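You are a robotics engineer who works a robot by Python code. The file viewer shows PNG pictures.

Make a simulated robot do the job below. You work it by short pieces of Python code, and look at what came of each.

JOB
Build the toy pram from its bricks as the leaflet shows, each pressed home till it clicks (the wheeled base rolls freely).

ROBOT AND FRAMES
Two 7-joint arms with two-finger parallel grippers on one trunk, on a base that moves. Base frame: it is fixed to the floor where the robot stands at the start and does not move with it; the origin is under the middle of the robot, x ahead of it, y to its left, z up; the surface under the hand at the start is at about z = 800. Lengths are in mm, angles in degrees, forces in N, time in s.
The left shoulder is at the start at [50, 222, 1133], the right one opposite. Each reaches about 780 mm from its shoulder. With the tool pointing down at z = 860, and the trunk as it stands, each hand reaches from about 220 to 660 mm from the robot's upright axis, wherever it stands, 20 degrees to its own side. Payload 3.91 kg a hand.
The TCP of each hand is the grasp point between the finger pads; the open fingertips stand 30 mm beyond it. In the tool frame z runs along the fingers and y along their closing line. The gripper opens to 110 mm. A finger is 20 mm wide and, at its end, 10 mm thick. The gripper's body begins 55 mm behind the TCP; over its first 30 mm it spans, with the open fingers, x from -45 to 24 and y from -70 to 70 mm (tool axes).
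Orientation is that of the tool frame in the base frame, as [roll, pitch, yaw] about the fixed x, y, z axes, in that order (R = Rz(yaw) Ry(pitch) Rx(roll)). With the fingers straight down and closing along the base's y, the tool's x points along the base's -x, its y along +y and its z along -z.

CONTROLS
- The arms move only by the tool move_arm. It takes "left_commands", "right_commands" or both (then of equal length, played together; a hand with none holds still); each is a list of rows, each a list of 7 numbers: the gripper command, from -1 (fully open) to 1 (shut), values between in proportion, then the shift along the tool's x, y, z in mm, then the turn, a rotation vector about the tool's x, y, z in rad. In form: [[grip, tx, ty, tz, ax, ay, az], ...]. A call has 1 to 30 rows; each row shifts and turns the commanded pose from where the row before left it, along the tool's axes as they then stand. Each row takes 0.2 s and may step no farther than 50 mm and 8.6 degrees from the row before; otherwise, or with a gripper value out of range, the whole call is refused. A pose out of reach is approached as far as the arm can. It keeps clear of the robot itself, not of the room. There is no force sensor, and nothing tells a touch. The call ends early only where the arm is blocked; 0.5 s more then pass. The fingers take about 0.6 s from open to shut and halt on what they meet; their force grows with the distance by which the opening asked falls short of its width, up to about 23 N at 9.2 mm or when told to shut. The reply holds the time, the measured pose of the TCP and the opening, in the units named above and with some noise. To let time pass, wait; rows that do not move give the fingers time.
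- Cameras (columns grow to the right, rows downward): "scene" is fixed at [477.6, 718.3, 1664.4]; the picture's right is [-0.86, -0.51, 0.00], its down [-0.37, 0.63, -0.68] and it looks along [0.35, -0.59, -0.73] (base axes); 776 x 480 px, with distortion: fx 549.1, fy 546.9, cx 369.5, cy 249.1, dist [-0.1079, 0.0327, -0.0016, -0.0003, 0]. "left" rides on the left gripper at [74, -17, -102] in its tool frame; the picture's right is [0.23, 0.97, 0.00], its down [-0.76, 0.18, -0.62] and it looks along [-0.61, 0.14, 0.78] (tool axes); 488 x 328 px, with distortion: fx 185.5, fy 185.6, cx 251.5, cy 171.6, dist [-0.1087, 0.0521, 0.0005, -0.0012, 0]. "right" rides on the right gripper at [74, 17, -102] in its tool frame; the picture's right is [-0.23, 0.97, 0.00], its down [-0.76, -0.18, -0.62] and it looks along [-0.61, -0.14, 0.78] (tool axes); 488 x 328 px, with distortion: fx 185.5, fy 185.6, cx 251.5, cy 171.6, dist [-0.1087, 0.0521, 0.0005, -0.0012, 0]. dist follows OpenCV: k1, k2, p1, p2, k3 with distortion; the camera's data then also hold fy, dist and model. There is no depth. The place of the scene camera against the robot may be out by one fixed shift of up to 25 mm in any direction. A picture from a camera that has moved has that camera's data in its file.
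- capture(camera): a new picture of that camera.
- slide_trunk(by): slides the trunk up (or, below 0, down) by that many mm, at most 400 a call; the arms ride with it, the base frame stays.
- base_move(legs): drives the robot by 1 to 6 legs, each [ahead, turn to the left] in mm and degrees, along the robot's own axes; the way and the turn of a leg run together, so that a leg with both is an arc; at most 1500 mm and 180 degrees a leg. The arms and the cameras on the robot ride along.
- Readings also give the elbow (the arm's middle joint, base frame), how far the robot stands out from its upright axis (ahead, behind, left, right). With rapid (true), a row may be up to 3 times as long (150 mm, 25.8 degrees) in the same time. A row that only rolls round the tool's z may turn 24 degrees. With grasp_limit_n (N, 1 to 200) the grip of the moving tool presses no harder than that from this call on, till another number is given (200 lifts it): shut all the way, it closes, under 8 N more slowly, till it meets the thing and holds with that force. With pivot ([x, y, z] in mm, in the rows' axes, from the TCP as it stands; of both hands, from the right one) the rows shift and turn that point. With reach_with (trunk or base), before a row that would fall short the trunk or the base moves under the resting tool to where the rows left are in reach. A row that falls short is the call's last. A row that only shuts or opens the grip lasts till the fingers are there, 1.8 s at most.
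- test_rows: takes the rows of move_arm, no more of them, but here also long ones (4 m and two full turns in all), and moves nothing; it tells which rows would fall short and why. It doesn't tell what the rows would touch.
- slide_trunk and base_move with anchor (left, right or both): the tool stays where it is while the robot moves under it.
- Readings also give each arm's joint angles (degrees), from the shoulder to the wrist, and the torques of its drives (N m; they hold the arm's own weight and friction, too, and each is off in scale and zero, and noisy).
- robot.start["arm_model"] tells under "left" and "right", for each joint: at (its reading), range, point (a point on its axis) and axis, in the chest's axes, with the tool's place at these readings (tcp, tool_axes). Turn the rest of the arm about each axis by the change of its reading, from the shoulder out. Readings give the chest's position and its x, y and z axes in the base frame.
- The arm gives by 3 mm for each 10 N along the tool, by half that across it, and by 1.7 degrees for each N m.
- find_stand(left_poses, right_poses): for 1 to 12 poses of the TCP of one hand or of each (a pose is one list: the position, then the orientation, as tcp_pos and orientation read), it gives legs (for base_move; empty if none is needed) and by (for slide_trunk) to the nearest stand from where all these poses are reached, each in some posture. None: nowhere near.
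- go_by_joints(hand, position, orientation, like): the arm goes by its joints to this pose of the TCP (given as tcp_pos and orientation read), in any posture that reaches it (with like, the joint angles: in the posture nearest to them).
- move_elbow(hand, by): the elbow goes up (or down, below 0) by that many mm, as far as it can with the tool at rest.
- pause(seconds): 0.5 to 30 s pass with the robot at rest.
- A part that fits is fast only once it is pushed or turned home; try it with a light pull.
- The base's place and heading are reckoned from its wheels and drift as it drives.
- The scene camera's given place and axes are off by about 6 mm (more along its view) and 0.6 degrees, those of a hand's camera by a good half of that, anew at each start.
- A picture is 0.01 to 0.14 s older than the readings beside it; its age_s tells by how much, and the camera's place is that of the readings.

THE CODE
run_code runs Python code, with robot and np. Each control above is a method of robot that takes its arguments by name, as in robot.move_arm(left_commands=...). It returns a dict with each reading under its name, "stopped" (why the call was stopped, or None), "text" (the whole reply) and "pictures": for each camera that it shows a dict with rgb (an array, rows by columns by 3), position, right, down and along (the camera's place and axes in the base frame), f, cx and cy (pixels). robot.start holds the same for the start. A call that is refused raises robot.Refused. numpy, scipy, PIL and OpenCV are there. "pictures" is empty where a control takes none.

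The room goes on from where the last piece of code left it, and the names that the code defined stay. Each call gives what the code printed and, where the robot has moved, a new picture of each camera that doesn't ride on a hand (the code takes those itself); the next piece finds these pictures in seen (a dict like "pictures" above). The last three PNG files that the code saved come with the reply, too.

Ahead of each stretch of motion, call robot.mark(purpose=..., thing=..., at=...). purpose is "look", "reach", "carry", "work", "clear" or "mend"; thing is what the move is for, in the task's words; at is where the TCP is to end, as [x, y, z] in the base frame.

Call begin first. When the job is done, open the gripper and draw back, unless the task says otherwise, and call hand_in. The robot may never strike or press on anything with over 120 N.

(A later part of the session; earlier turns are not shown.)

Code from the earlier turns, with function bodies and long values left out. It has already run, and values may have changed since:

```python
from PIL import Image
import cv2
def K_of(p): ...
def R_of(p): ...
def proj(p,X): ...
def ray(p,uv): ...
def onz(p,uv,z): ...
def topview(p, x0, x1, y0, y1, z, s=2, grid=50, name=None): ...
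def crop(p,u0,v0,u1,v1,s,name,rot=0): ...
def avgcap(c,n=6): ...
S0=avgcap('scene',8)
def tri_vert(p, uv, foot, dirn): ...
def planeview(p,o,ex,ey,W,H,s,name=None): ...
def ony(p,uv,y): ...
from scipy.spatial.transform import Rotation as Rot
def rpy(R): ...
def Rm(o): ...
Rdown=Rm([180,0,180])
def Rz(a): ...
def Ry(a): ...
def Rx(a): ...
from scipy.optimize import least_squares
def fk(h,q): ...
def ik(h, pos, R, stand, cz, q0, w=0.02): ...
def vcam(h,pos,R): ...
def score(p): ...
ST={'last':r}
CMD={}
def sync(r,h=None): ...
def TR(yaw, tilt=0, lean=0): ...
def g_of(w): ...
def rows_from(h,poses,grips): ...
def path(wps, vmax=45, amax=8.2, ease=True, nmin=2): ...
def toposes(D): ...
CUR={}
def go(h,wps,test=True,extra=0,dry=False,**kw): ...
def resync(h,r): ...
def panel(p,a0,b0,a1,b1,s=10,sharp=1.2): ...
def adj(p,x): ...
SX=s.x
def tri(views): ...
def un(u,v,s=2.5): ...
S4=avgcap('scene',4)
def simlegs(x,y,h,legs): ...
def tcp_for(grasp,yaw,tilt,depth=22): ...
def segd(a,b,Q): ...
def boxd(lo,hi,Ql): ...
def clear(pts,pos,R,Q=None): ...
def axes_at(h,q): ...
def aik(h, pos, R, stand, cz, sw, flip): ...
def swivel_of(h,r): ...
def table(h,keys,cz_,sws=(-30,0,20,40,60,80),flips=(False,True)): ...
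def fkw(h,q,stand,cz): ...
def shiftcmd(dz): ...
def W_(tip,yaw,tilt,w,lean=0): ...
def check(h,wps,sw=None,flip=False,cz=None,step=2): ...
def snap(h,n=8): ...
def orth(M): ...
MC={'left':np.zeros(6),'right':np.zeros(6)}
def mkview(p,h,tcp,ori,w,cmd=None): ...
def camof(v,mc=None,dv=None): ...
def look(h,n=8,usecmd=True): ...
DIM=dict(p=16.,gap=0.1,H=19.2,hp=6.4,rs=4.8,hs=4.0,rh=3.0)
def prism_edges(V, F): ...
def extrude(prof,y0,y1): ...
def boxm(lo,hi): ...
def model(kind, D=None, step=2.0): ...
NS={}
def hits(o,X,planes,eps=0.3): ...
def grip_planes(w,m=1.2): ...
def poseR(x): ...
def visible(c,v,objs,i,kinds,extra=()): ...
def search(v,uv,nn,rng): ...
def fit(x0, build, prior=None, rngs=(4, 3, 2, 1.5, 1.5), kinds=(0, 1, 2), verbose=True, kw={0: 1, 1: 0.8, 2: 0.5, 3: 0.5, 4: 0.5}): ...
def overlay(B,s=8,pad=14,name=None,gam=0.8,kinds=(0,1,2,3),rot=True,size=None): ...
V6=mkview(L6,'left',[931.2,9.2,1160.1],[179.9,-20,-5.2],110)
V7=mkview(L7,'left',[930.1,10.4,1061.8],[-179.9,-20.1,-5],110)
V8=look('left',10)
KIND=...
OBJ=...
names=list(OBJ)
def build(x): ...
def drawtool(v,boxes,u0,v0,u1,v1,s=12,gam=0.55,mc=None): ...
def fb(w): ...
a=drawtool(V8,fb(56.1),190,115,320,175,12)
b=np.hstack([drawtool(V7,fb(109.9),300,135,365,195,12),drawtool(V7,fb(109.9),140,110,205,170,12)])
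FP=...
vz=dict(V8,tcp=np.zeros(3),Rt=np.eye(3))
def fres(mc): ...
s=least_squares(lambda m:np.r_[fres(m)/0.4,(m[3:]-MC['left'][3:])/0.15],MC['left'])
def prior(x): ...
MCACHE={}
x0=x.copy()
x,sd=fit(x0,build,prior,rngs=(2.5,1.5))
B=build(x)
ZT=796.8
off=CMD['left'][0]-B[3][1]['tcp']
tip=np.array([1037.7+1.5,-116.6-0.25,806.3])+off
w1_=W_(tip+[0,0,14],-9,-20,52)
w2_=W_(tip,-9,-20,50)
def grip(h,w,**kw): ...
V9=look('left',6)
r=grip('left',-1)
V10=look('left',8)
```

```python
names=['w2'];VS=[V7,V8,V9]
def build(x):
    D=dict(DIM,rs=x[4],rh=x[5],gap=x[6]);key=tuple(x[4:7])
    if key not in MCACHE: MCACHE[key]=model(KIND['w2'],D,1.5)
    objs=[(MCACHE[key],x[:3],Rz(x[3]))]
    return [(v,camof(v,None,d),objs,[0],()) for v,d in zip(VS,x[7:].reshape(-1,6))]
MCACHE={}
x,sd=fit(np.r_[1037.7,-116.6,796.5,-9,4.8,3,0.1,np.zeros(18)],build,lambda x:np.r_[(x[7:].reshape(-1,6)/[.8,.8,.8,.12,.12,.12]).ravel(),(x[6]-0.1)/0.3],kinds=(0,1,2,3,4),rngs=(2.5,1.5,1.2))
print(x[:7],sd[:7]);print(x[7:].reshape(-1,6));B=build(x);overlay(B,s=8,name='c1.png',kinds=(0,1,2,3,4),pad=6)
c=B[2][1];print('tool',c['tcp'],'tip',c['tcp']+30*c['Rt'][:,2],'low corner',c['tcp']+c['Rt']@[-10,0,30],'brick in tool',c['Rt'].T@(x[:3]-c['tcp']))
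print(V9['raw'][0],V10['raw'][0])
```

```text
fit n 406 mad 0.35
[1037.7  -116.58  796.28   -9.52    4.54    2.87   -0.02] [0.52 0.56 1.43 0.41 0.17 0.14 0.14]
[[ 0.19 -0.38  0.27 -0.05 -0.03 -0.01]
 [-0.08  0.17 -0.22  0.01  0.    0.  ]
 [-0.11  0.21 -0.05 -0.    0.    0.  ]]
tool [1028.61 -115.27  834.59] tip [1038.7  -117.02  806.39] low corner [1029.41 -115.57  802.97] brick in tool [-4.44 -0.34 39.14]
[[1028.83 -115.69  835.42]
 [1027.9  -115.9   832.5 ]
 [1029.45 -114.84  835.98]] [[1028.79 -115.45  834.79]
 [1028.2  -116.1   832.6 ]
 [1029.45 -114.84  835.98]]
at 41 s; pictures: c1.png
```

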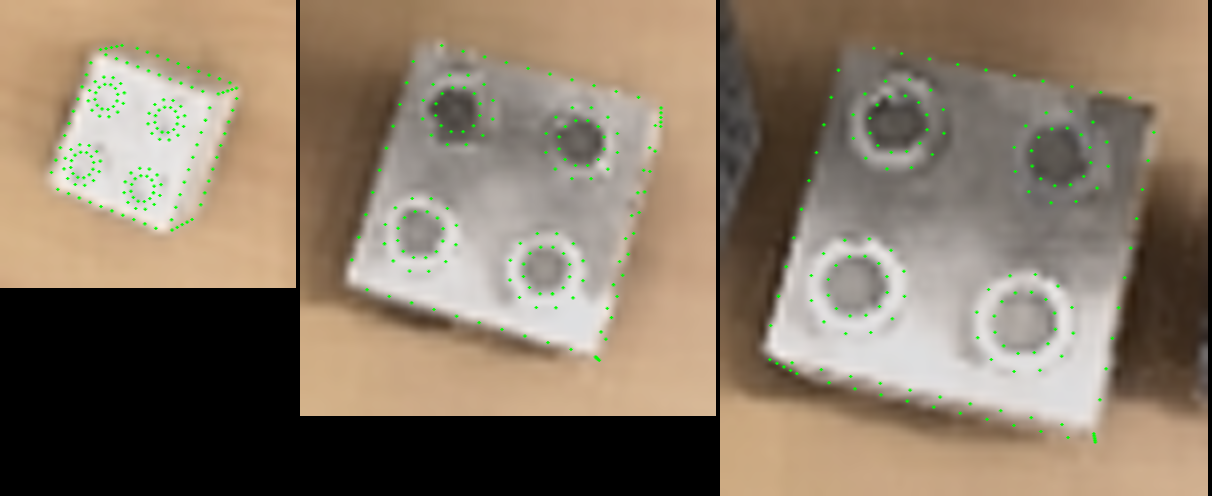

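```python
robot.mark(purpose='carry',thing='white 2x2 brick',at=[580,-9,865])
r=robot.slide_trunk(by=103);ST['last']=r;print(r['left_tcp_pos'],r['chest position'],r['left_grip_width'])
g=CUR['left'][6];resync('left',r);resync('right',r)
V11=look('left',6,usecmd=False)
wps=[W_([985,-45,968],-22,-20,-1),W_([780,10,975],-58,-20,-1),W_([600,-10,915],-90,-20,-1),W_([579,-20,866],-95,-20,-1)]
check('left',wps);go('left',wps,dry=True);
```

```text
[1028.0, -115.8, 935.5] [290.1, 159.9, 1233.1] 30.7
[1021.4 -100.5  949.6  -11.   -19.8   -0.2    1. ] [  86.   44. -111.   42.  -90.   59.   52.] e 0.0 elb [ 789.  131. 1211.] {'upper': 209, 'fore': 90, 'hand': 54}
[977.8 -42.8 995.8 -21.5 -20.   -0.    1. ] [  98.   65. -113.   77. -100.   63.   55.] e 0.0 elb [ 805.  238. 1244.] {'upper': 194, 'fore': 142, 'hand': 88}
[ 899.3   -5.3 1001.   -36.4  -20.     0.     1. ] [ 101.   80. -113.  103. -107.   65.   52.] e 0.0 elb [ 794.  311. 1239.] {'upper': 172, 'fore': 179, 'hand': 101}
[ 814.7   15.6 1003.   -50.9  -20.     0.     1. ] [ 102.   88. -113.  123. -111.   67.   49.] e 0.0 elb [ 780.  350. 1231.] {'upper': 155, 'fore': 197, 'hand': 126}
[727.8  17.1 998.5 -66.3 -20.    0.    1. ] [ 100.   88. -114.  137. -115.   66.   48.] e 0.0 elb [ 780.  349. 1230.] {'upper': 155, 'fore': 196, 'hand': 137}
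[645.    8.7 972.7 -81.1 -20.    0.    1. ] [  91.   77. -114.  142. -123.   63.   52.] e 9.4 elb [ 798.  296. 1226.] {'upper': 173, 'fore': 187, 'hand': 107}
[585.7  -5.7 914.9 -93.4 -20.    0.    1. ] [  76.   63. -114.  141. -142.   62.   58.] e 0.0 elb [ 802.  230. 1187.] {'upper': 182, 'fore': 150, 'hand': 72}
[579.9  -9.8 894.2 -95.  -20.    0.    1. ] [  73.   60. -115.  138. -145.   60.   59.] e 0.0 elb [ 800.  218. 1176.] {'upper': 183, 'fore': 143, 'hand': 69}
14 left hand would fall short: row 12 (row 12: joint 4 at its end (1 is at the shoulder); short by 45.0 mm and 7.0 degrees; another posture of the arm reaches the last pose; with reach_with the robot looks for a place from which the rows are in reach)
at 43 s; pictures: scene
```

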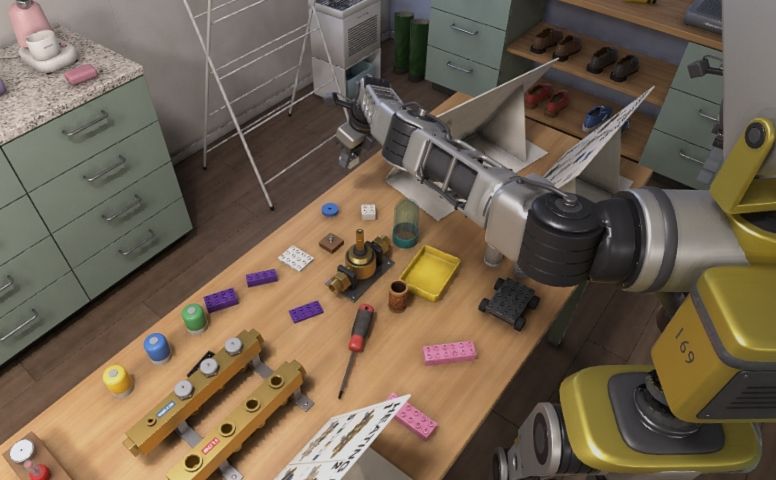

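```python
wps=[W_([985,-45,958],-22,-20,-1),W_([830,-5,958],-50,-20,-1),W_([690,-22,893],-76,-20,-1),W_([579,-20,864],-95,-20,-1)]
check('left',wps);
robot.mark(purpose='carry',thing='white 2x2 brick',at=[580,-9,865])
r=go('left',wps)
if r:
    print(r['text']);V12=look('left',10);crop(V12,0,0,488,328,3,'c1.png',rot=180)
```

```text
[1021.2  -99.2  948.5  -11.   -19.8   -0.2    1. ] [  86.   45. -111.   43.  -90.   59.   52.] e 0.0 elb [ 789.  132. 1211.] {'upper': 209, 'fore': 90, 'hand': 54}
[972.3 -39.2 986.2 -22.7 -20.    0.    1. ] [  97.   66. -113.   79. -101.   62.   55.] e 0.0 elb [ 805.  243. 1241.] {'upper': 192, 'fore': 139, 'hand': 89}
[890.   -6.8 986.2 -38.1 -20.    0.    1. ] [  99.   79. -113.  104. -108.   63.   53.] e 0.0 elb [ 794.  309. 1237.] {'upper': 172, 'fore': 173, 'hand': 101}
[803.1   2.  983.3 -53.8 -20.    0.    1. ] [  99.   84. -114.  122. -113.   63.   50.] e 0.0 elb [ 786.  334. 1232.] {'upper': 162, 'fore': 207, 'hand': 113}
[726.4  -9.2 940.9 -68.7 -20.    0.    1. ] [  92.   78. -119.  129. -124.   56.   54.] e 0.0 elb [ 796.  303. 1226.] {'upper': 170, 'fore': 199, 'hand': 106}
[644.6 -11.9 907.7 -83.7 -20.    0.    1. ] [  84.   68. -121.  135. -138.   55.   59.] e 0.0 elb [ 804.  254. 1210.] {'upper': 181, 'fore': 159, 'hand': 73}
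[579.9  -9.8 892.2 -95.  -20.    0.    1. ] [  79.   58. -122.  137. -146.   57.   62.] e 0.0 elb [ 802.  206. 1189.] {'upper': 190, 'fore': 143, 'hand': 69}
time_s: 45.6
left_tcp_pos: [579.0, -9.6, 892.2]
left_orientation: [-179.5, -19.8, -95.2]
left_grip_width: 30.7
left_joint angles: [78.5, 57.8, -122.0, 137.8, -146.3, 58.5, 62.7]
left_joint torques: [6.61, 1.49, 3.74, 3.77, -0.28, -0.03, 0.08]
left_elbow: [798.7, 205.7, 1187.3]
right_tcp_pos: [345.8, -193.2, 1167.3]
right_orientation: [179.9, 0.1, -4.4]
right_grip_width: 110.0
right_joint angles: [116.2, 41.8, -92.9, 120.8, -65.9, 92.7, 23.5]
right_joint torques: [10.56, -1.16, 4.89, -2.15, 0.13, 0.05, 0.01]
right_elbow: [68.0, -270.8, 1332.9]
left joints allow a turn about the tool's z of: [250.0, -130.0]
trunk travel left (down, up): [-475.0, 7.0]
robot x, y, heading: [291.7, 161.5, -59.9]
stands out: [415.0, 293.0, 532.0, 465.0]
chest position: [290.0, 160.0, 1232.6]
chest axes: [[0.4994, -0.8664, -0.0001], [0.8664, 0.4994, 0.0], [0.0, -0.0001, 1.0]]
at 46 s; pictures: scene, c1.png
```

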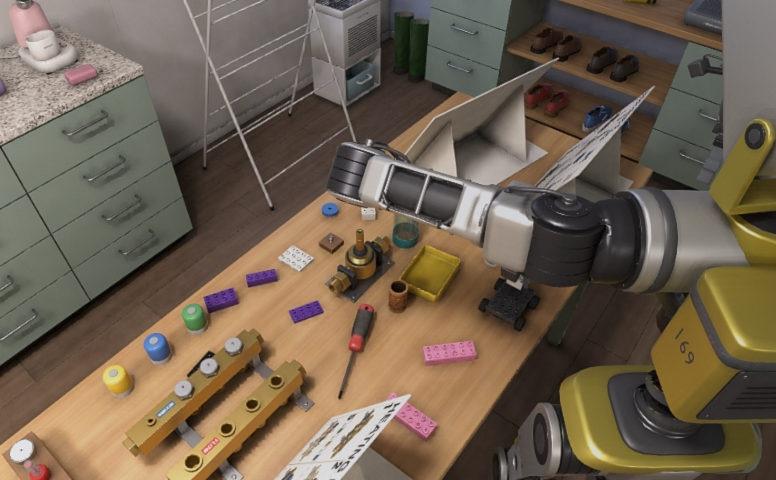

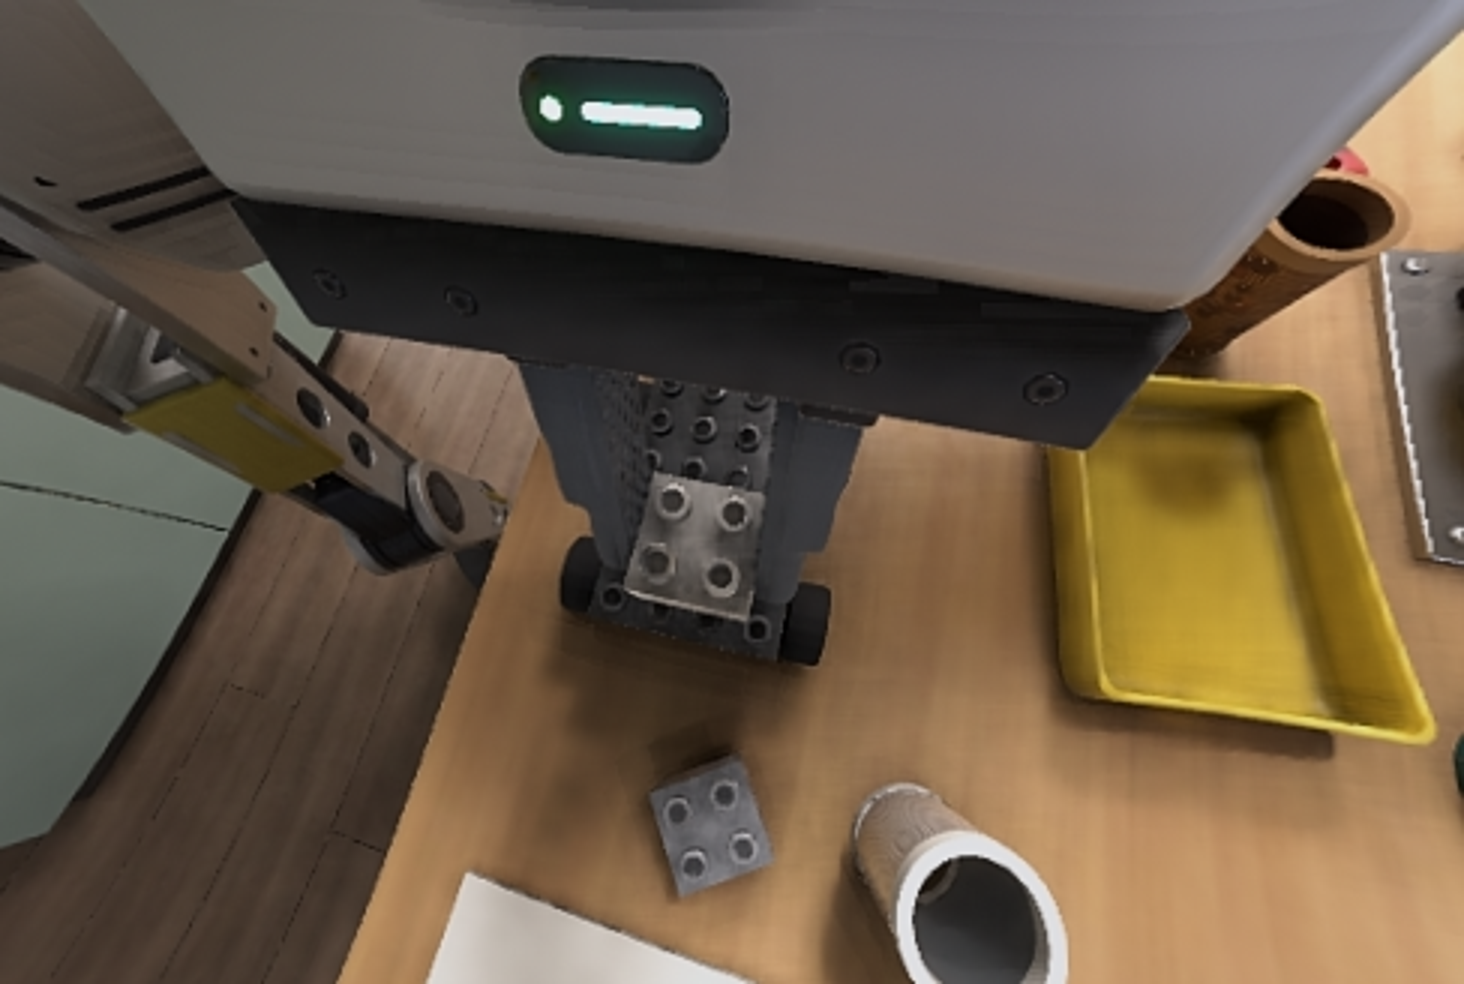

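```python
V12=look('left',24)
def bright(v,g=0.6,k=1.0):
    v['lin']=255*(np.clip(v['rgbf']*k,0,400)/255)**g*1.0;return v
bright(V12);V12['lin']*=2
DIM.update(rs=4.6,rh=2.9,gap=0.05,hb=10)
MB=model((6,4,'base'),DIM,1.5);MB['kinds']=(0,3,4)
MOD={k:model(KIND[k],DIM,1.5) for k in KIND}
for k in MOD: MOD[k]['kinds']=(0,1,2,3,4)
def heldpose(c,hx):
    # hx: brick origin in tool frame (3) + small rotation (deg) on top of nominal R0 (global HR0)
    return c['tcp']+c['Rt']@hx[:3],c['Rt']@Rot.from_rotvec(np.radians(hx[3:6])).as_matrix()@HR0
HR0=TR(0,-20).T@Rz(0)
hx0=np.array([-4.44,0,39.14,0,0,0])
def build(x):
    c=camof(V12);t,R=heldpose(c,x[4:10])
    return [(V12,c,[(MB,x[:3]-[0,0,10],Rz(x[3])),(MOD['w2'],t,R)],[0,1],())]
x0=np.r_[582,-1,822,85,hx0]
overlay(build(x0),s=9,name='c1.png',kinds=(0,4),gam=0.45,pad=18)
x,sd=fit(x0,build,lambda x:np.r_[(x[4:10]-hx0)/[2,0.4,1,0.3,1,0.3],(x[2]-824)/8],rngs=(4,3,2,1.5,1.2));print(x,sd)
overlay(build(x),s=9,name='c2.png',kinds=(0,4),gam=0.45,pad=18);
```

```text
fit n 324 mad 0.46
[578.58   0.73 804.36  84.68  -4.18   0.31  38.84   0.1    0.5   -0.01] [0.2  0.15 1.05 0.29 0.39 0.2  0.59 0.28 0.69 0.27]
at 46 s; pictures: c1.png, c2.png
```

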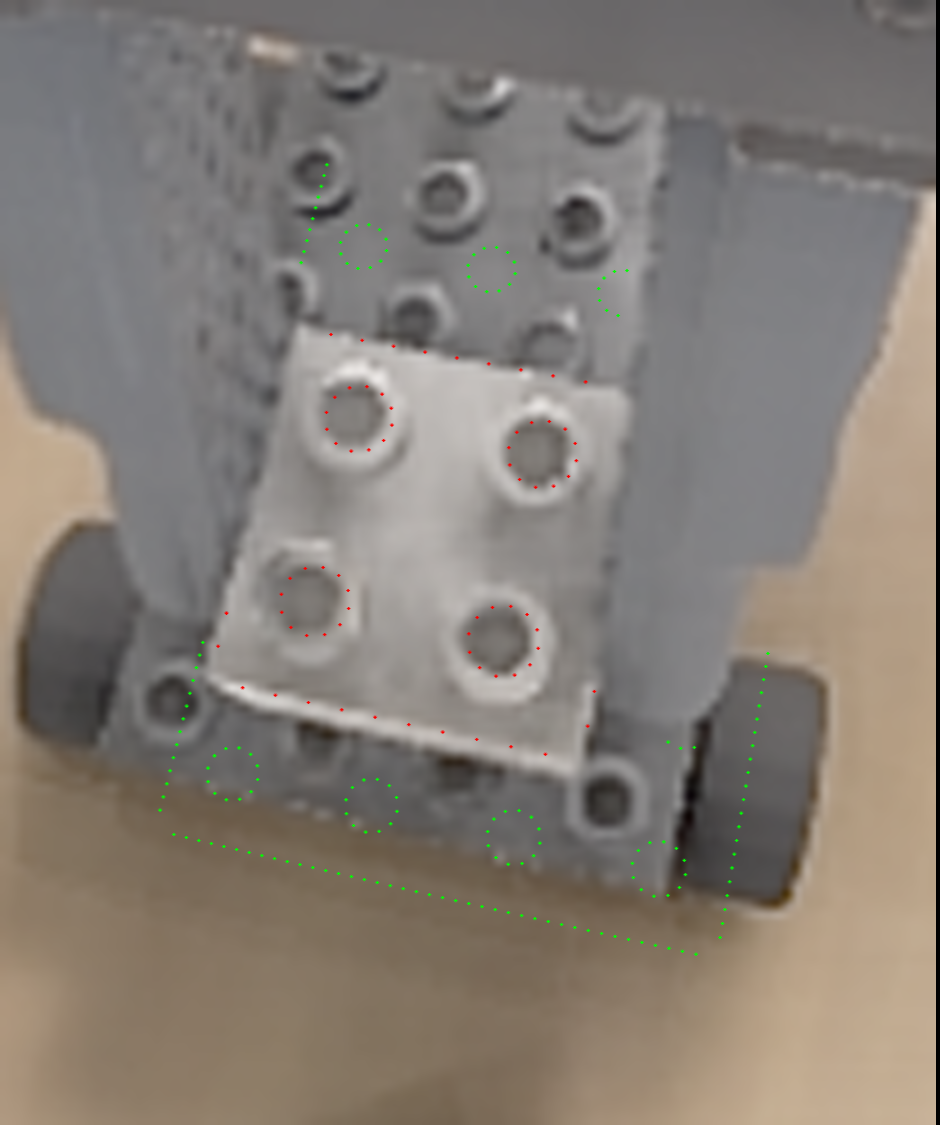

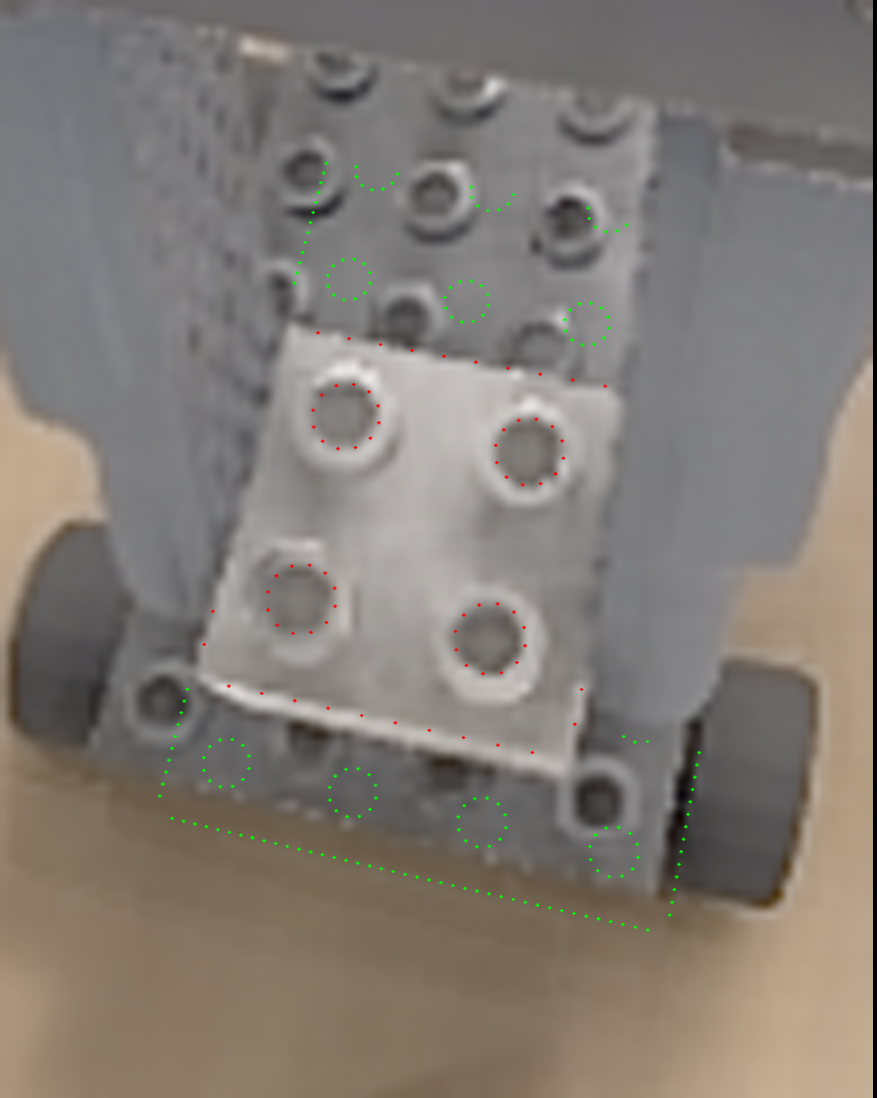

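```python
def grip_planes(w,m=1.2):
    out=[boxm([-45,-75,-135],[21.5+m,75,-55+m])[1]]
    for s in [1,-1]:
        for (ya,yb,za,zb) in [(w/2-m*0.7,w/2+10+m,5,30+m),(w/2-m*.7,w/2+15+m,-56,7)]:
            out.append(boxm([-10-m,min(s*ya,s*yb),za],[10+m,max(s*ya,s*yb),zb])[1])
    return out
def coarse(build,x0,ix,spans,steps,act=None):
    B=build(x0);pre=[]
    for v,c,objs,a,extra in B:
        im=v.get('lin',v['rgbf']);gx=np.stack([cv2.Sobel(im[...,k].astype(np.float32),cv2.CV_32F,1,0) for k in range(3)],-1);gy=np.stack([cv2.Sobel(im[...,k].astype(np.float32),cv2.CV_32F,0,1) for k in range(3)],-1)
        pre.append((gx,gy,{i:np.where(visible(c,v,objs,i,objs[i][0].get('kinds',(0,1,2)),extra)[0])[0] for i in (act or a)}))
    import itertools;res=[]
    for d in itertools.product(*[np.arange(-s,s+1e-6,st) for s,st in zip(spans,steps)]):
        x=np.array(x0,float);x[list(ix)]+=d;sc=0
        for (v,c,objs,a,extra),(gx,gy,ids) in zip(build(x),pre):
            for i,idx in ids.items():
                if not len(idx):continue
                m,t,R=objs[i];X=m['X'][idx]@R.T+t;uv=proj(c,X);tn=proj(c,X+0.3*m['T'][idx]@R.T)-uv;tn/=np.linalg.norm(tn,axis=1,keepdims=True)+1e-9
                ii=np.clip(np.round(uv),0,[487,327]).astype(int);a_=gx[ii[:,1],ii[:,0]];b_=gy[ii[:,1],ii[:,0]]
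                gn=np.linalg.norm(a_*tn[:,1:]-b_*tn[:,:1],axis=1);gt=np.linalg.norm(a_*tn[:,:1]+b_*tn[:,1:],axis=1)
                sc+=np.sum(np.sqrt(gn)-np.sqrt(gt))
        res.append((sc,x))
    res.sort(key=lambda t:-t[0]);print('coarse',[(round(s),x[list(ix)].round(1).tolist()) for s,x in res[:3]]);return res[0][1]
x0=coarse(build,np.r_[577,7,822,85,hx0],[0,1,3],[6,6,2],[1,1,2],act=[0])
x,sd=fit(x0,build,lambda x:np.r_[(x[4:10]-hx0)/[2,0.4,1,0.3,1,0.3],(x[2]-824)/8],rngs=(2.5,2,1.5,1.2));print(x,sd)
overlay(build(x),s=9,name='c2.png',kinds=(0,3,4),gam=0.45,pad=18);
```

```text
coarse [(1594, [575.0, 6.0, 85.0]), (1538, [576.0, 6.0, 85.0]), (1528, [575.0, 8.0, 85.0])]
fit n 438 mad 0.5
[575.78   5.   825.74  84.74  -4.19   0.31  38.84   0.1    0.5   -0.01] [0.16 0.14 0.6  0.21 0.39 0.2  0.59 0.28 0.69 0.27]
at 46 s; pictures: c2.png
```

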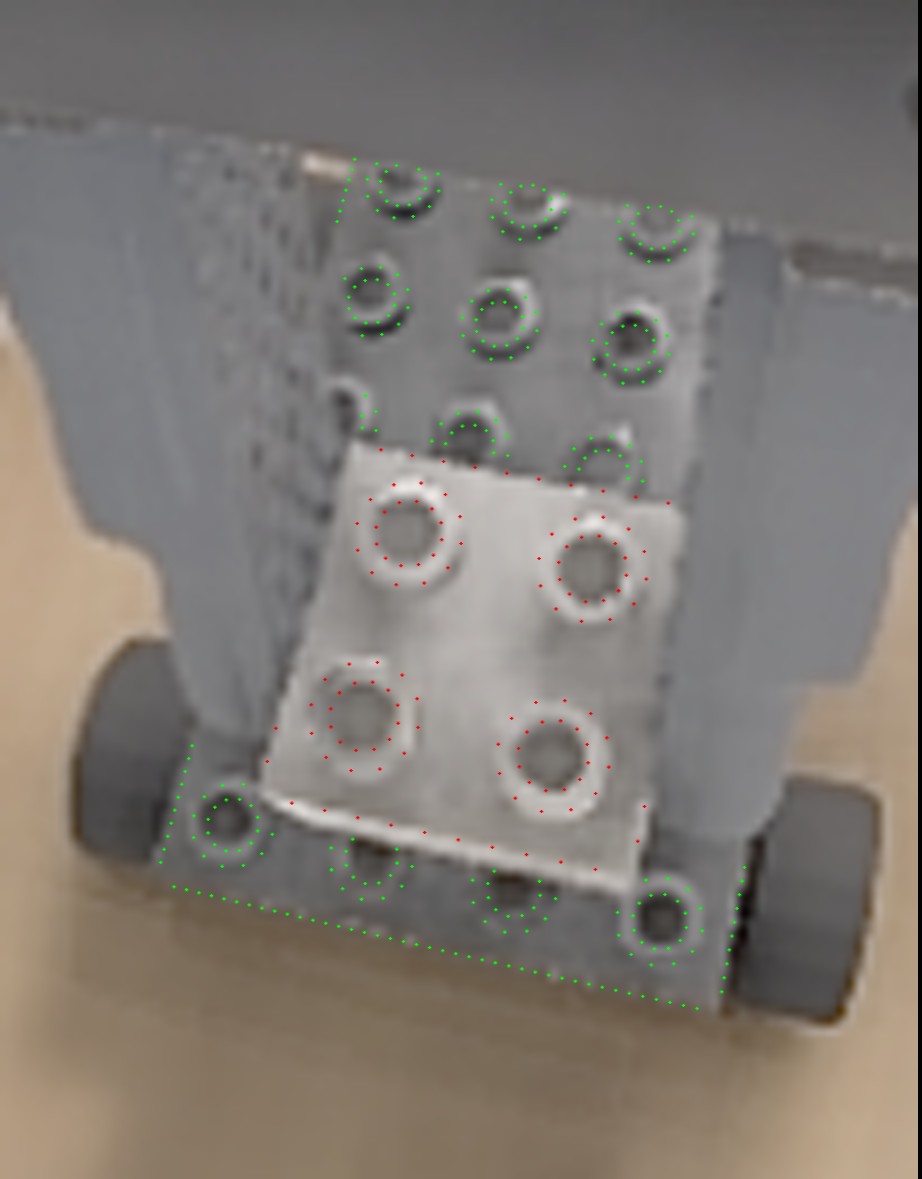

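```python
XB=x.copy()
def dimfit(views,kind,o,free,kinds=(0,1,2,3,4),zs=1.5):
    global MCACHE
    MCACHE={}
    def build(x):
        key=tuple(x[4:4+len(free)])
        if key not in MCACHE: MCACHE[key]=model(kind,dict(DIM,**dict(zip(free,key))),1.5)
        return [(v,camof(v,None,d),[(MCACHE[key],x[:3],Rz(x[3]))],[0],()) for v,d in zip(views,x[4+len(free):].reshape(-1,6))]
    x0=np.r_[o[0],o[1],ZT,o[2],[DIM[k] for k in free],np.zeros(6*len(views))]
    x,sd=fit(x0,build,lambda x:np.r_[(x[4+len(free):].reshape(-1,6)/[.8,.8,.8,.12,.12,.12]).ravel(),(x[2]-ZT)/zs],kinds=kinds,rngs=(2.5,1.5,1.2,1.0))
    print(x[:4],dict(zip(free,x[4:].round(2))),sd[4:4+len(free)]);return build(x)
B1=dimfit([V7,V8,V9],KIND['plate'],OBJ['plate'],['hp','hs','rs','rh'])
B2=dimfit([V6,V7],KIND['purple'],OBJ['purple'],['H','hs'])
B3=dimfit([V6,V7,V11],KIND['slope'],OBJ['slope'],['H','hs'])
B4=dimfit([V8,V9,V11],KIND['w1'],OBJ['w1'],['H','hs'])
overlay(B1[1:],size=750,name='c1.png',kinds=(0,1,2,3,4),pad=6);overlay(B2+B3[1:],size=400,name='c2.png',kinds=(0,1,2,3,4),pad=6);
```

```text
fit n 504 mad 0.24
[1025.36  123.46  795.04  -96.27] {'hp': np.float64(8.81), 'hs': np.float64(2.78), 'rs': np.float64(3.56), 'rh': np.float64(3.56)} [0.33 0.22 0.17 0.17]
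fit n 428 mad 0.35
[1084.99  301.6   796.41  -35.18] {'H': np.float64(18.59), 'hs': np.float64(3.97)} [0.69 0.43]
fit n 431 mad 0.24
[1055.5   206.86  796.49  -42.  ] {'H': np.float64(18.3), 'hs': np.float64(4.08)} [1.03 0.84]
fit n 52 mad 0.17
[963.87 -80.57 796.72  33.26] {'H': np.float64(18.8), 'hs': np.float64(5.04)} [1.83 1.76]
at 46 s; pictures: c1.png, c2.png
```

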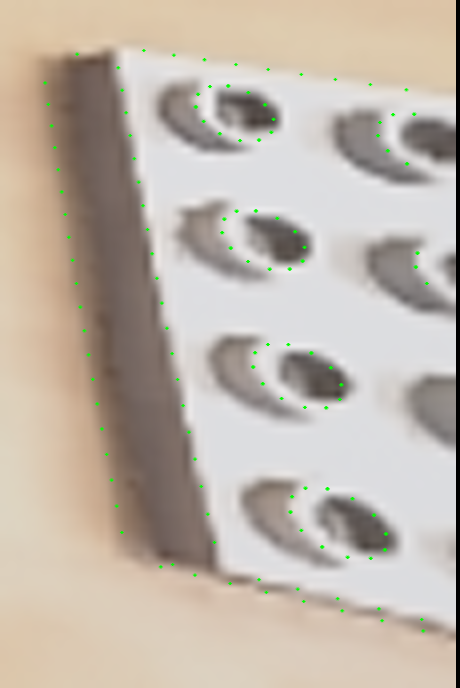

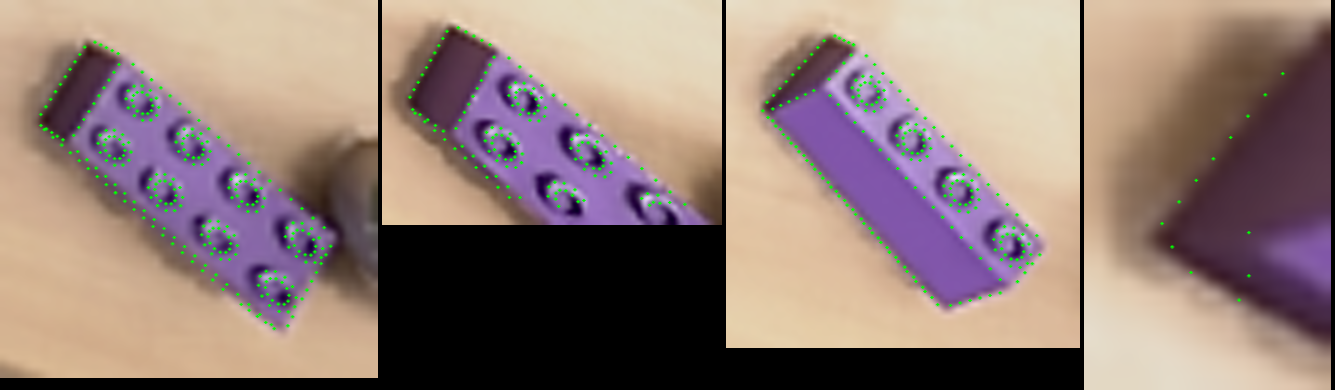

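```python
DIM.update(hs=3.9);NS.clear()
MB=model((6,4,'base'),DIM,1.5);MB['kinds']=(0,3,4)
MOD={k:model(KIND[k],DIM,1.5) for k in KIND}
for k in MOD: MOD[k]['kinds']=(0,1,2,3,4)
# pram frame: origin on the base's top centre, +x towards the handle; parts: (x,y,z,yaw)
H_=19.2;HP=6.4
SLOT=dict(w2=(-16,0,0,180),w1=(16,0,0,180))
def slotpose(nm,X):
    s=SLOT[nm];R=Rz(X[3]);return np.array(X[:3])+R@np.array(s[:3],float),R@Rz(s[3])
def cmd_for(h,c,held,target,dz,level=True):
    (t,R),(tt,Rt_)=held,target
    dR=Rt_@R.T
    if not level: dR=Rz(Rot.from_matrix(dR).as_euler('ZYX',degrees=True)[0])
    p_new=tt+[0,0,dz]+dR@(c['tcp']-t)
    p=CMD[h][0]+(p_new-c['tcp']);Rn=dR@CMD[h][1]
    e=Rot.from_matrix(Rn@(Rz(180)@Rdown).T).as_euler('ZYX',degrees=True);e[0]+=360*round((CUR[h][3]-e[0])/360)
    print('brick minus slot',(t-tt).round(2),'rot needed',np.degrees(Rot.from_matrix(Rt_@R.T).as_rotvec()).round(2))
    return list(p)+list(e)+[CUR[h][6]]
def measure(v,nm,X0,hx0,placed=(),coar=False,zsd=1.0,hsd=(1.5,0.4,0.7,0.3,0.5,0.3),name='c1.png',extra=(),gam=0.5,basefit=True):
    def build(x):
        c=camof(v);objs=[(MB,x[:3]-[0,0,10],Rz(x[3]))]+[(MOD[p],)+slotpose(p,x) for p in placed]
        if nm: objs.append((MOD[nm],)+heldpose(c,x[4:10]))
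        return [(v,c,objs,list(range(0 if basefit else 1,len(objs))),extra)]
    x0=np.r_[X0,hx0]
    if coar: x0=coarse(build,x0,[0,1,3],[coar,coar,2],[1,1,2],act=list(range(0 if basefit else 1,1+len(placed))))
    x,sd=fit(x0,build,lambda x:np.r_[(x[4:10]-hx0)/np.array(hsd),(x[2]-X0[2])/zsd],rngs=(2.2,1.6,1.2,1.1))
    print('pram',x[:4].round(2),sd[:4].round(2),'held',x[4:].round(2),sd[4:].round(2))
    B=build(x)
    if name: overlay(B,size=1000,name=name,kinds=(0,1,2,4),gam=gam,pad=12)
    return x[:4],x[4:],B[0][1]
X,hx,c=measure(V12,'w2',XB[:4],XB[4:],zsd=5,name=None)
wp=cmd_for('left',c,heldpose(c,hx),slotpose('w2',X),7.5);print(np.round(wp,2))
mid=list(wp);mid[2]+=8
r=go('left',[mid,wp],vmax=14);print(r['left_tcp_pos'],r['left_orientation'])
V13=bright(look('left',20));V13['lin']*=2
X,hx,c=measure(V13,'w2',X,hx)
wp=cmd_for('left',c,heldpose(c,hx),slotpose('w2',X),0);print(np.round(wp,2),V13['raw'][0])
```

```text
fit n 457 mad 0.34
pram [576.05   5.13 828.82  84.5 ] [0.15 0.13 0.52 0.19] held [-4.13  0.31 38.83  0.14  0.66 -0.04] [0.27 0.18 0.45 0.28 0.41 0.26]
brick minus slot [ 4.08 -7.78 26.  ] rot needed [ 0.55  0.38 -0.52]
[576.15  -2.38 873.77 -95.37 -19.48  -0.46   1.  ]
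[576.2, -1.7, 874.1] [179.7, -19.4, -95.2]
fit n 470 mad 0.37
pram [576.6    5.3  828.23  84.45] [0.15 0.12 0.4  0.22] held [-4.08  0.3  38.84  0.17  0.86 -0.06] [0.28 0.18 0.45 0.28 0.41 0.26]
brick minus slot [ 0.26 -0.39  8.27] rot needed [ 0.25 -0.2  -0.28]
[575.8   -2.17 865.54 -95.71 -19.21  -0.27   1.  ] [[577.64  -2.03 875.6 ]
 [576.2   -1.7  874.1 ]
 [576.15  -2.38 873.77]]
at 46 s; pictures: scene, c1.png
```

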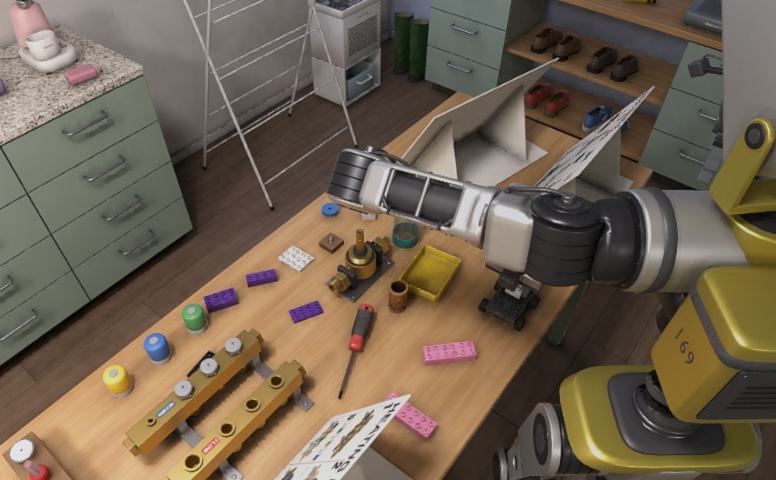

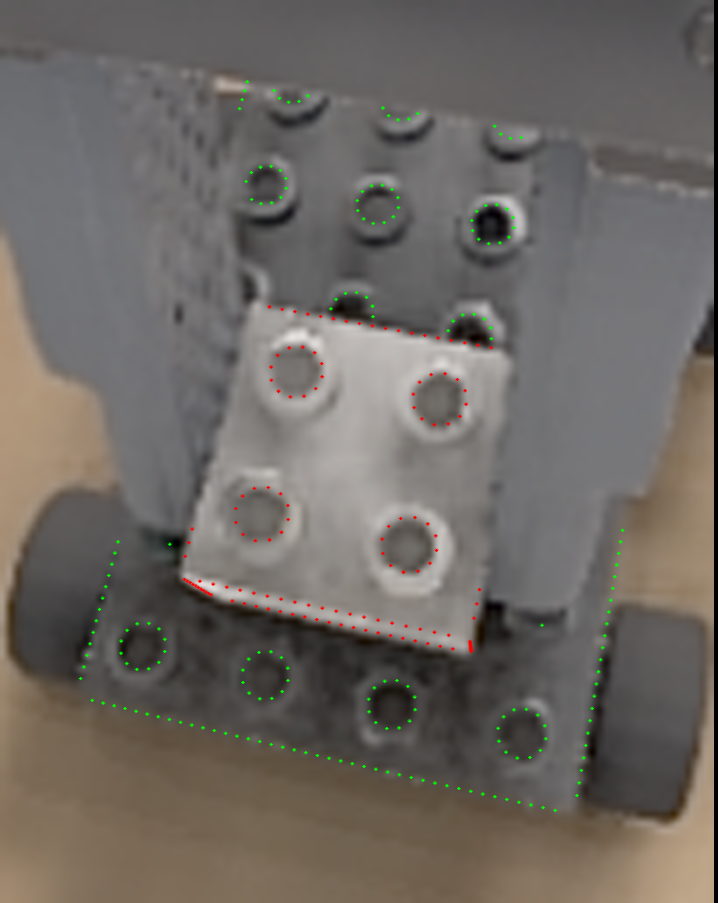

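```python
def rawgo(h,D,**kw):
    ps,gs=toposes(np.array(D,float));out=robot.move_arm(**{h+'_commands':rows_from(h,ps,gs)},**kw);ST['last']=out
    CMD[h]=ps[-1];CUR[h]=list(D[-1])
    if out['stopped']: print('STOPPED',out['stopped']);resync(h,out)
    print('cmd',np.round(D[-1][:6],1),'meas',out[h+'_tcp_pos'],out[h+'_orientation'],'w',out[h+'_grip_width'],'tq',out[h+'_joint torques'])
    return out
def dzs(wp,zs): return [list(wp[:2])+[wp[2]+z]+list(wp[3:]) for z in zs]
def tq_force(h,r0,r1):
    q=np.array(r1[h+'_joint angles']);p,R,pts=fk(h,q);ax=axes_at(h,q);J=np.array([np.cross(ax[i],(p+30*R[:,2]-pts[i])/1000) for i in range(7)])
    dt=np.array(r1[h+'_joint torques'])-np.array(r0[h+'_joint torques'])
    F=np.linalg.lstsq(J,dt,rcond=None)[0];return Rz(r1['robot x, y, heading'][2])@F
r0=ST['last'];wp[4]=-19.5;wp[5]=-0.35;seat=list(wp)
robot.mark(purpose='work',thing='white 2x2 brick',at=[round(a) for a in wp[:3]])
r=rawgo('left',dzs(wp,[5,2.5,0,-3,-6]));print('force',tq_force('left',r0,r))
V14=bright(look('left',16,usecmd=False));V14['lin']*=2
hxw=np.array([-4.15,0.3,38.9,0,0.4,0])
X2,hx2,c=measure(V14,'w2',X,hxw,zsd=4,hsd=(2,.5,3,.5,2,.5));cmd_for('left',c,heldpose(c,hx2),slotpose('w2',X2),0);print(V14['raw'][0])
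```

```text
cmd [575.8  -2.2 859.5 -95.7 -19.5  -0.4] meas [574.8, -5.5, 868.1] [180.0, -20.0, -96.0] w 30.7 tq [1.98, 1.15, -1.16, 0.77, 0.89, -0.03, -0.01]
force [ -2.93  -0.51 -20.41]
fit n 337 mad 0.66
pram [575.87   6.13 823.68  84.5 ] [0.17 0.16 0.64 0.27] held [-1.68 -0.03 35.1  -0.17 -0.79  0.13] [0.75 0.23 0.65 0.45 1.59 0.4 ]
brick minus slot [-0.35 -5.73 11.47] rot needed [-0.77 -0.05  0.64]
[[575.29  -4.78 869.32]
 [574.8   -5.5  868.1 ]]
at 48 s; pictures: scene, c1.png
```

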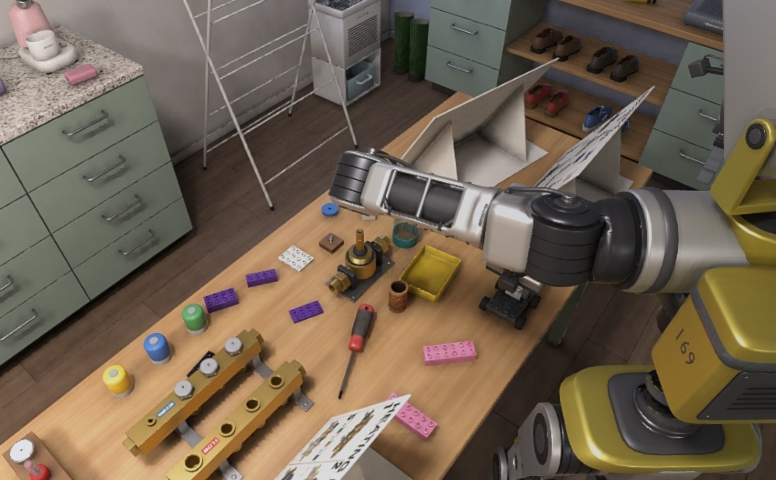

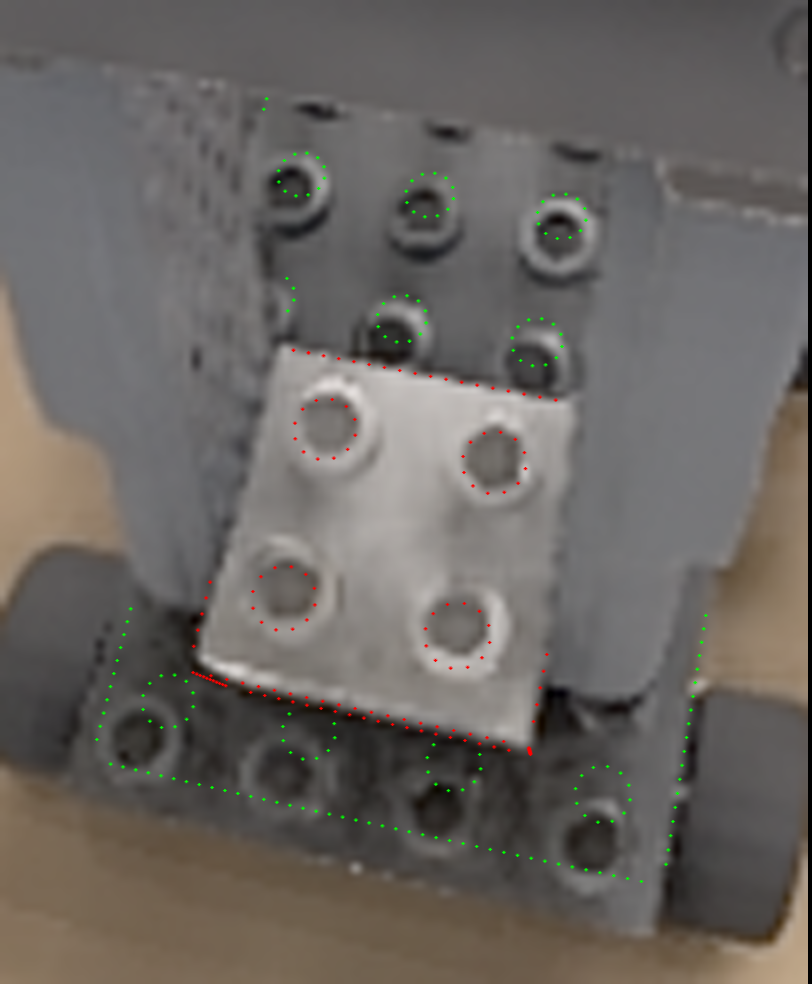

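```python
def measure(v,nm,X0,hx0,placed=(),coar=False,zsd=1.0,hsd=(1.5,0.4,0.7,0.3,0.5,0.3),name='c1.png',extra=(),gam=0.5,basefit=True,rngs=(1.6,1.3,1.1,1.0)):
    def build(x):
        c=camof(v);objs=[(MB,x[:3]-[0,0,10],Rz(x[3]))]+[(MOD[p],)+slotpose(p,x) for p in placed]
        if nm: objs.append((MOD[nm],)+heldpose(c,x[4:10]))
        return [(v,c,objs,list(range(0 if basefit else 1,len(objs))),extra)]
    x0=np.r_[X0,hx0]
    if coar: x0=coarse(build,x0,[0,1,3],[coar,coar,1.5 if coar>5 else 0],[.7,.7,1.5],act=list(range(0 if basefit else 1,1+len(placed))))
    x,sd=fit(x0,build,lambda x:np.r_[(x[4:10]-hx0)/np.array(hsd),(x[2]-X0[2])/zsd],rngs=rngs)
    print('pram',x[:4].round(2),sd[:4].round(2),'held',x[4:].round(2),sd[4:].round(2))
    B=build(x)
    if name: overlay(B,size=1000,name=name,kinds=(0,1,2,4),gam=gam,pad=12)
    return x[:4],x[4:],B[0][1]
X2,hx2,c=measure(V14,'w2',X+[-1,-3,0,0],hxw,zsd=4,hsd=(1,.5,1,.5,2,.5),coar=4);cmd_for('left',c,heldpose(c,hx2),slotpose('w2',X2),0);
```

```text
coarse [(2310, [575.1, 1.8, 84.5]), (2181, [575.1, 2.5, 84.5]), (2110, [575.1, 1.1, 84.5])]
fit n 452 mad 0.36
pram [575.5    1.58 828.97  83.62] [0.14 0.12 0.43 0.22] held [-4.01  0.3  39.    0.07  1.48 -0.01] [0.33 0.21 0.52 0.42 0.69 0.39]
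brick minus slot [ 0.03 -0.32  1.73] rot needed [ 1.51 -0.11 -0.46]
at 48 s; pictures: c1.png
```

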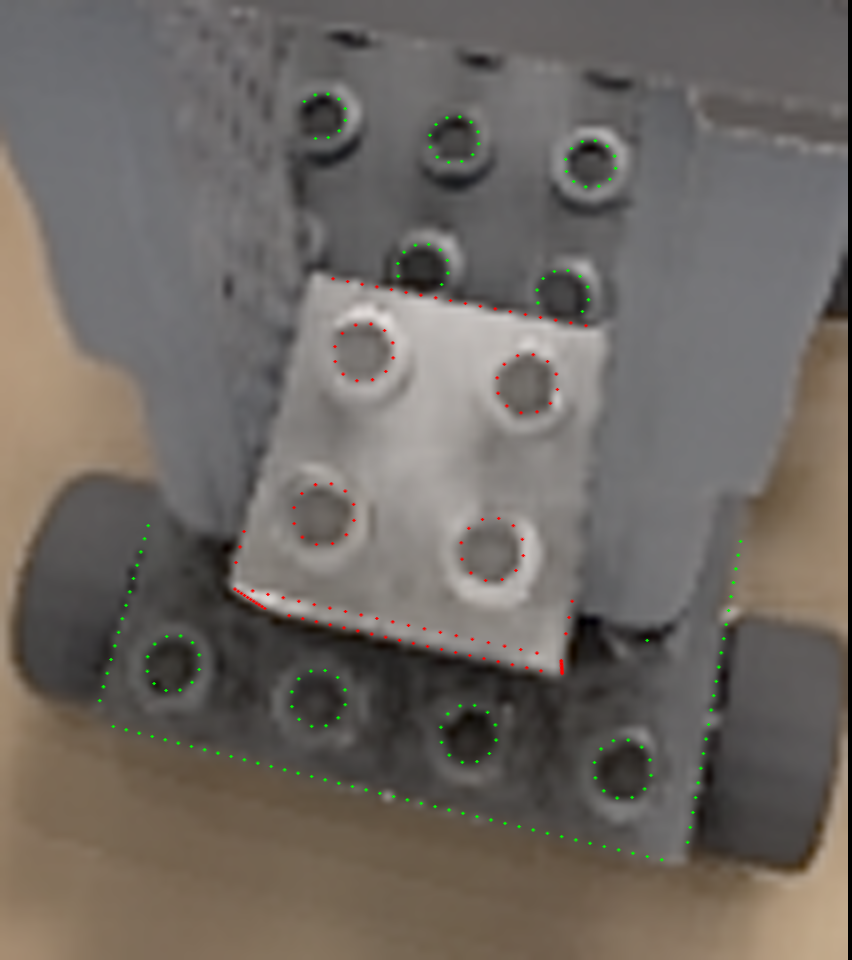

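```python
r=rawgo('left',dzs(seat,[-8.5,-11]));print('force',tq_force('left',r0,r))
V15=bright(look('left',16,usecmd=False));V15['lin']*=2
X3,hx3,c=measure(V15,'w2',X2+[0,-1,0,0],hx2,zsd=4,hsd=(1.5,.5,1.5,.5,2,.5),coar=4);cmd_for('left',c,heldpose(c,hx3),slotpose('w2',X3),0);print(V15['raw'][0])
```

```text
cmd [575.8  -2.2 854.5 -95.7 -19.5  -0.4] meas [574.3, -6.5, 868.0] [180.0, -20.4, -95.8] w 30.7 tq [-1.42, 2.25, -4.36, -2.14, 1.48, 0.51, -0.18]
force [ -1.55   0.13 -33.41]
coarse [(3009, [575.7, 0.1, 83.6]), (2258, [575.7, -0.6, 83.6]), (2222, [575.7, 0.8, 83.6])]
fit n 444 mad 0.4
pram [575.72   0.44 827.98  83.75] [0.15 0.11 0.44 0.22] held [-3.95  0.29 38.97  0.14  1.61  0.  ] [0.35 0.23 0.57 0.43 0.69 0.38]
brick minus slot [ 0.04 -0.51  1.98] rot needed [ 2.07 -0.06 -0.41]
[[576.3   -5.77 867.72]
 [574.3   -6.5  868.  ]]
at 49 s; pictures: scene, c1.png
```

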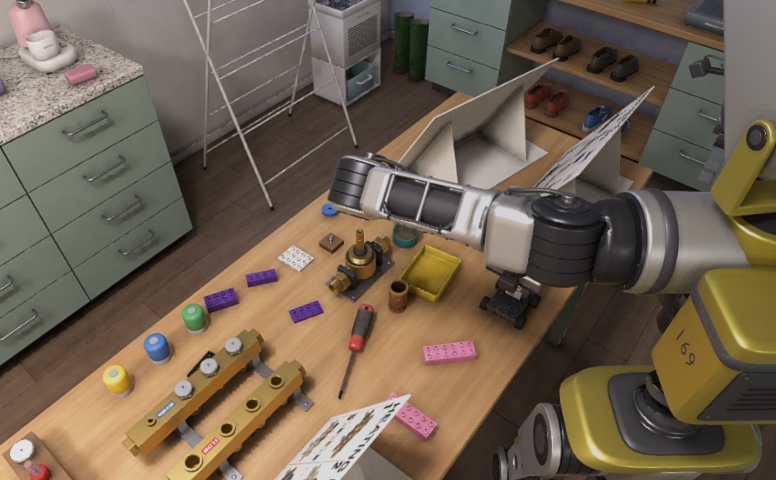

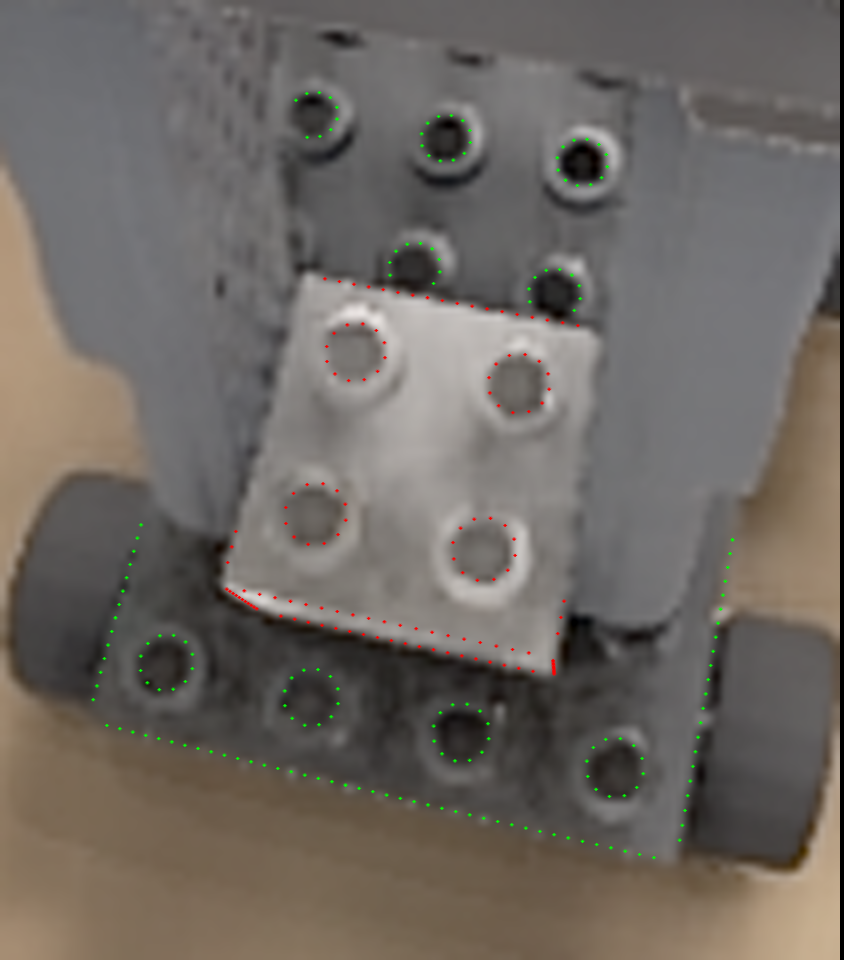

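```python
def drawhand(p,tcp,R,boxes,s=7,half=45):
    c0=proj(p,np.array(tcp)+R@[0,0,-80]);u0,v0=(c0-[half,half*1.4]).astype(int);u0=max(u0,0);v0=max(v0,0)
    im=cv2.resize((255*(p['rgb'][v0:v0+int(half*2.8),u0:u0+2*half]/255)**0.65).astype(np.uint8),None,fx=s,fy=s,interpolation=cv2.INTER_CUBIC)
    for k,(lo,hi) in enumerate(boxes):
        for a,b,_,_ in boxm(lo,hi)[0]:
            Q=proj(p,np.array(tcp)+np.array([a,b])@R.T);Q=((Q-[u0,v0]+.5)*s).astype(int)
            cv2.line(im,tuple(Q[0].tolist()),tuple(Q[1].tolist()),[(255,0,0),(0,255,0),(0,200,255),(255,255,0)][k%4],1,cv2.LINE_AA)
    return im
HB=[([-45,-70,-85],[24,70,-55]),([-72,-35,-190],[-30,35,-105]),([55,-10,-125],[100,42,-85]),([-10,-65,0],[10,65,30])]
a=drawhand(adj(S0,SX),[461.1,-61.2,1054.9],Rm([179.9,0.1,179.9]),HB,s=5,half=70)
b=drawhand(adj(S4,SX),[657.3,-35.1,1163.6],Rm([179.4,0,78.3]),HB,s=5,half=70)
Image.fromarray(np.hstack([a,b])).save('c1.png')
X3g,_,_=None,None,None
def fitobj(v,nm,o,name=None,zsd=0.7,coar=0,others=(),z=None):
    z=ZT if z is None else z
    def build(x): return [(v,camof(v),[(MOD[nm],x[:3],Rz(x[3]))]+list(others),[0],())]
    x0=np.array([o[0],o[1],z,o[2]],float)
    if coar: x0=coarse(build,x0,[0,1,3],[coar,coar,6],[1,1,2])
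    x,sd=fit(x0,build,lambda x:np.r_[(x[2]-z)/zsd],rngs=(2,1.5,1.1,1.0));print(nm,x.round(2),sd.round(2))
    if name: overlay(build(x),size=800,name=name,kinds=(0,1,2,4),gam=0.6,pad=8)
    return x
xg=fitobj(V12,'grey',[590,-95,22],'c2.png',coar=8)
```

```text
coarse [(2438, [588.0, -100.0, 28.0]), (2423, [588.0, -100.0, 26.0]), (2330, [588.0, -99.0, 26.0])]
fit n 232 mad 0.29
grey [587.99 -99.57 796.25  26.84] [0.1  0.18 0.55 0.44]
at 49 s; pictures: c1.png, c2.png
```

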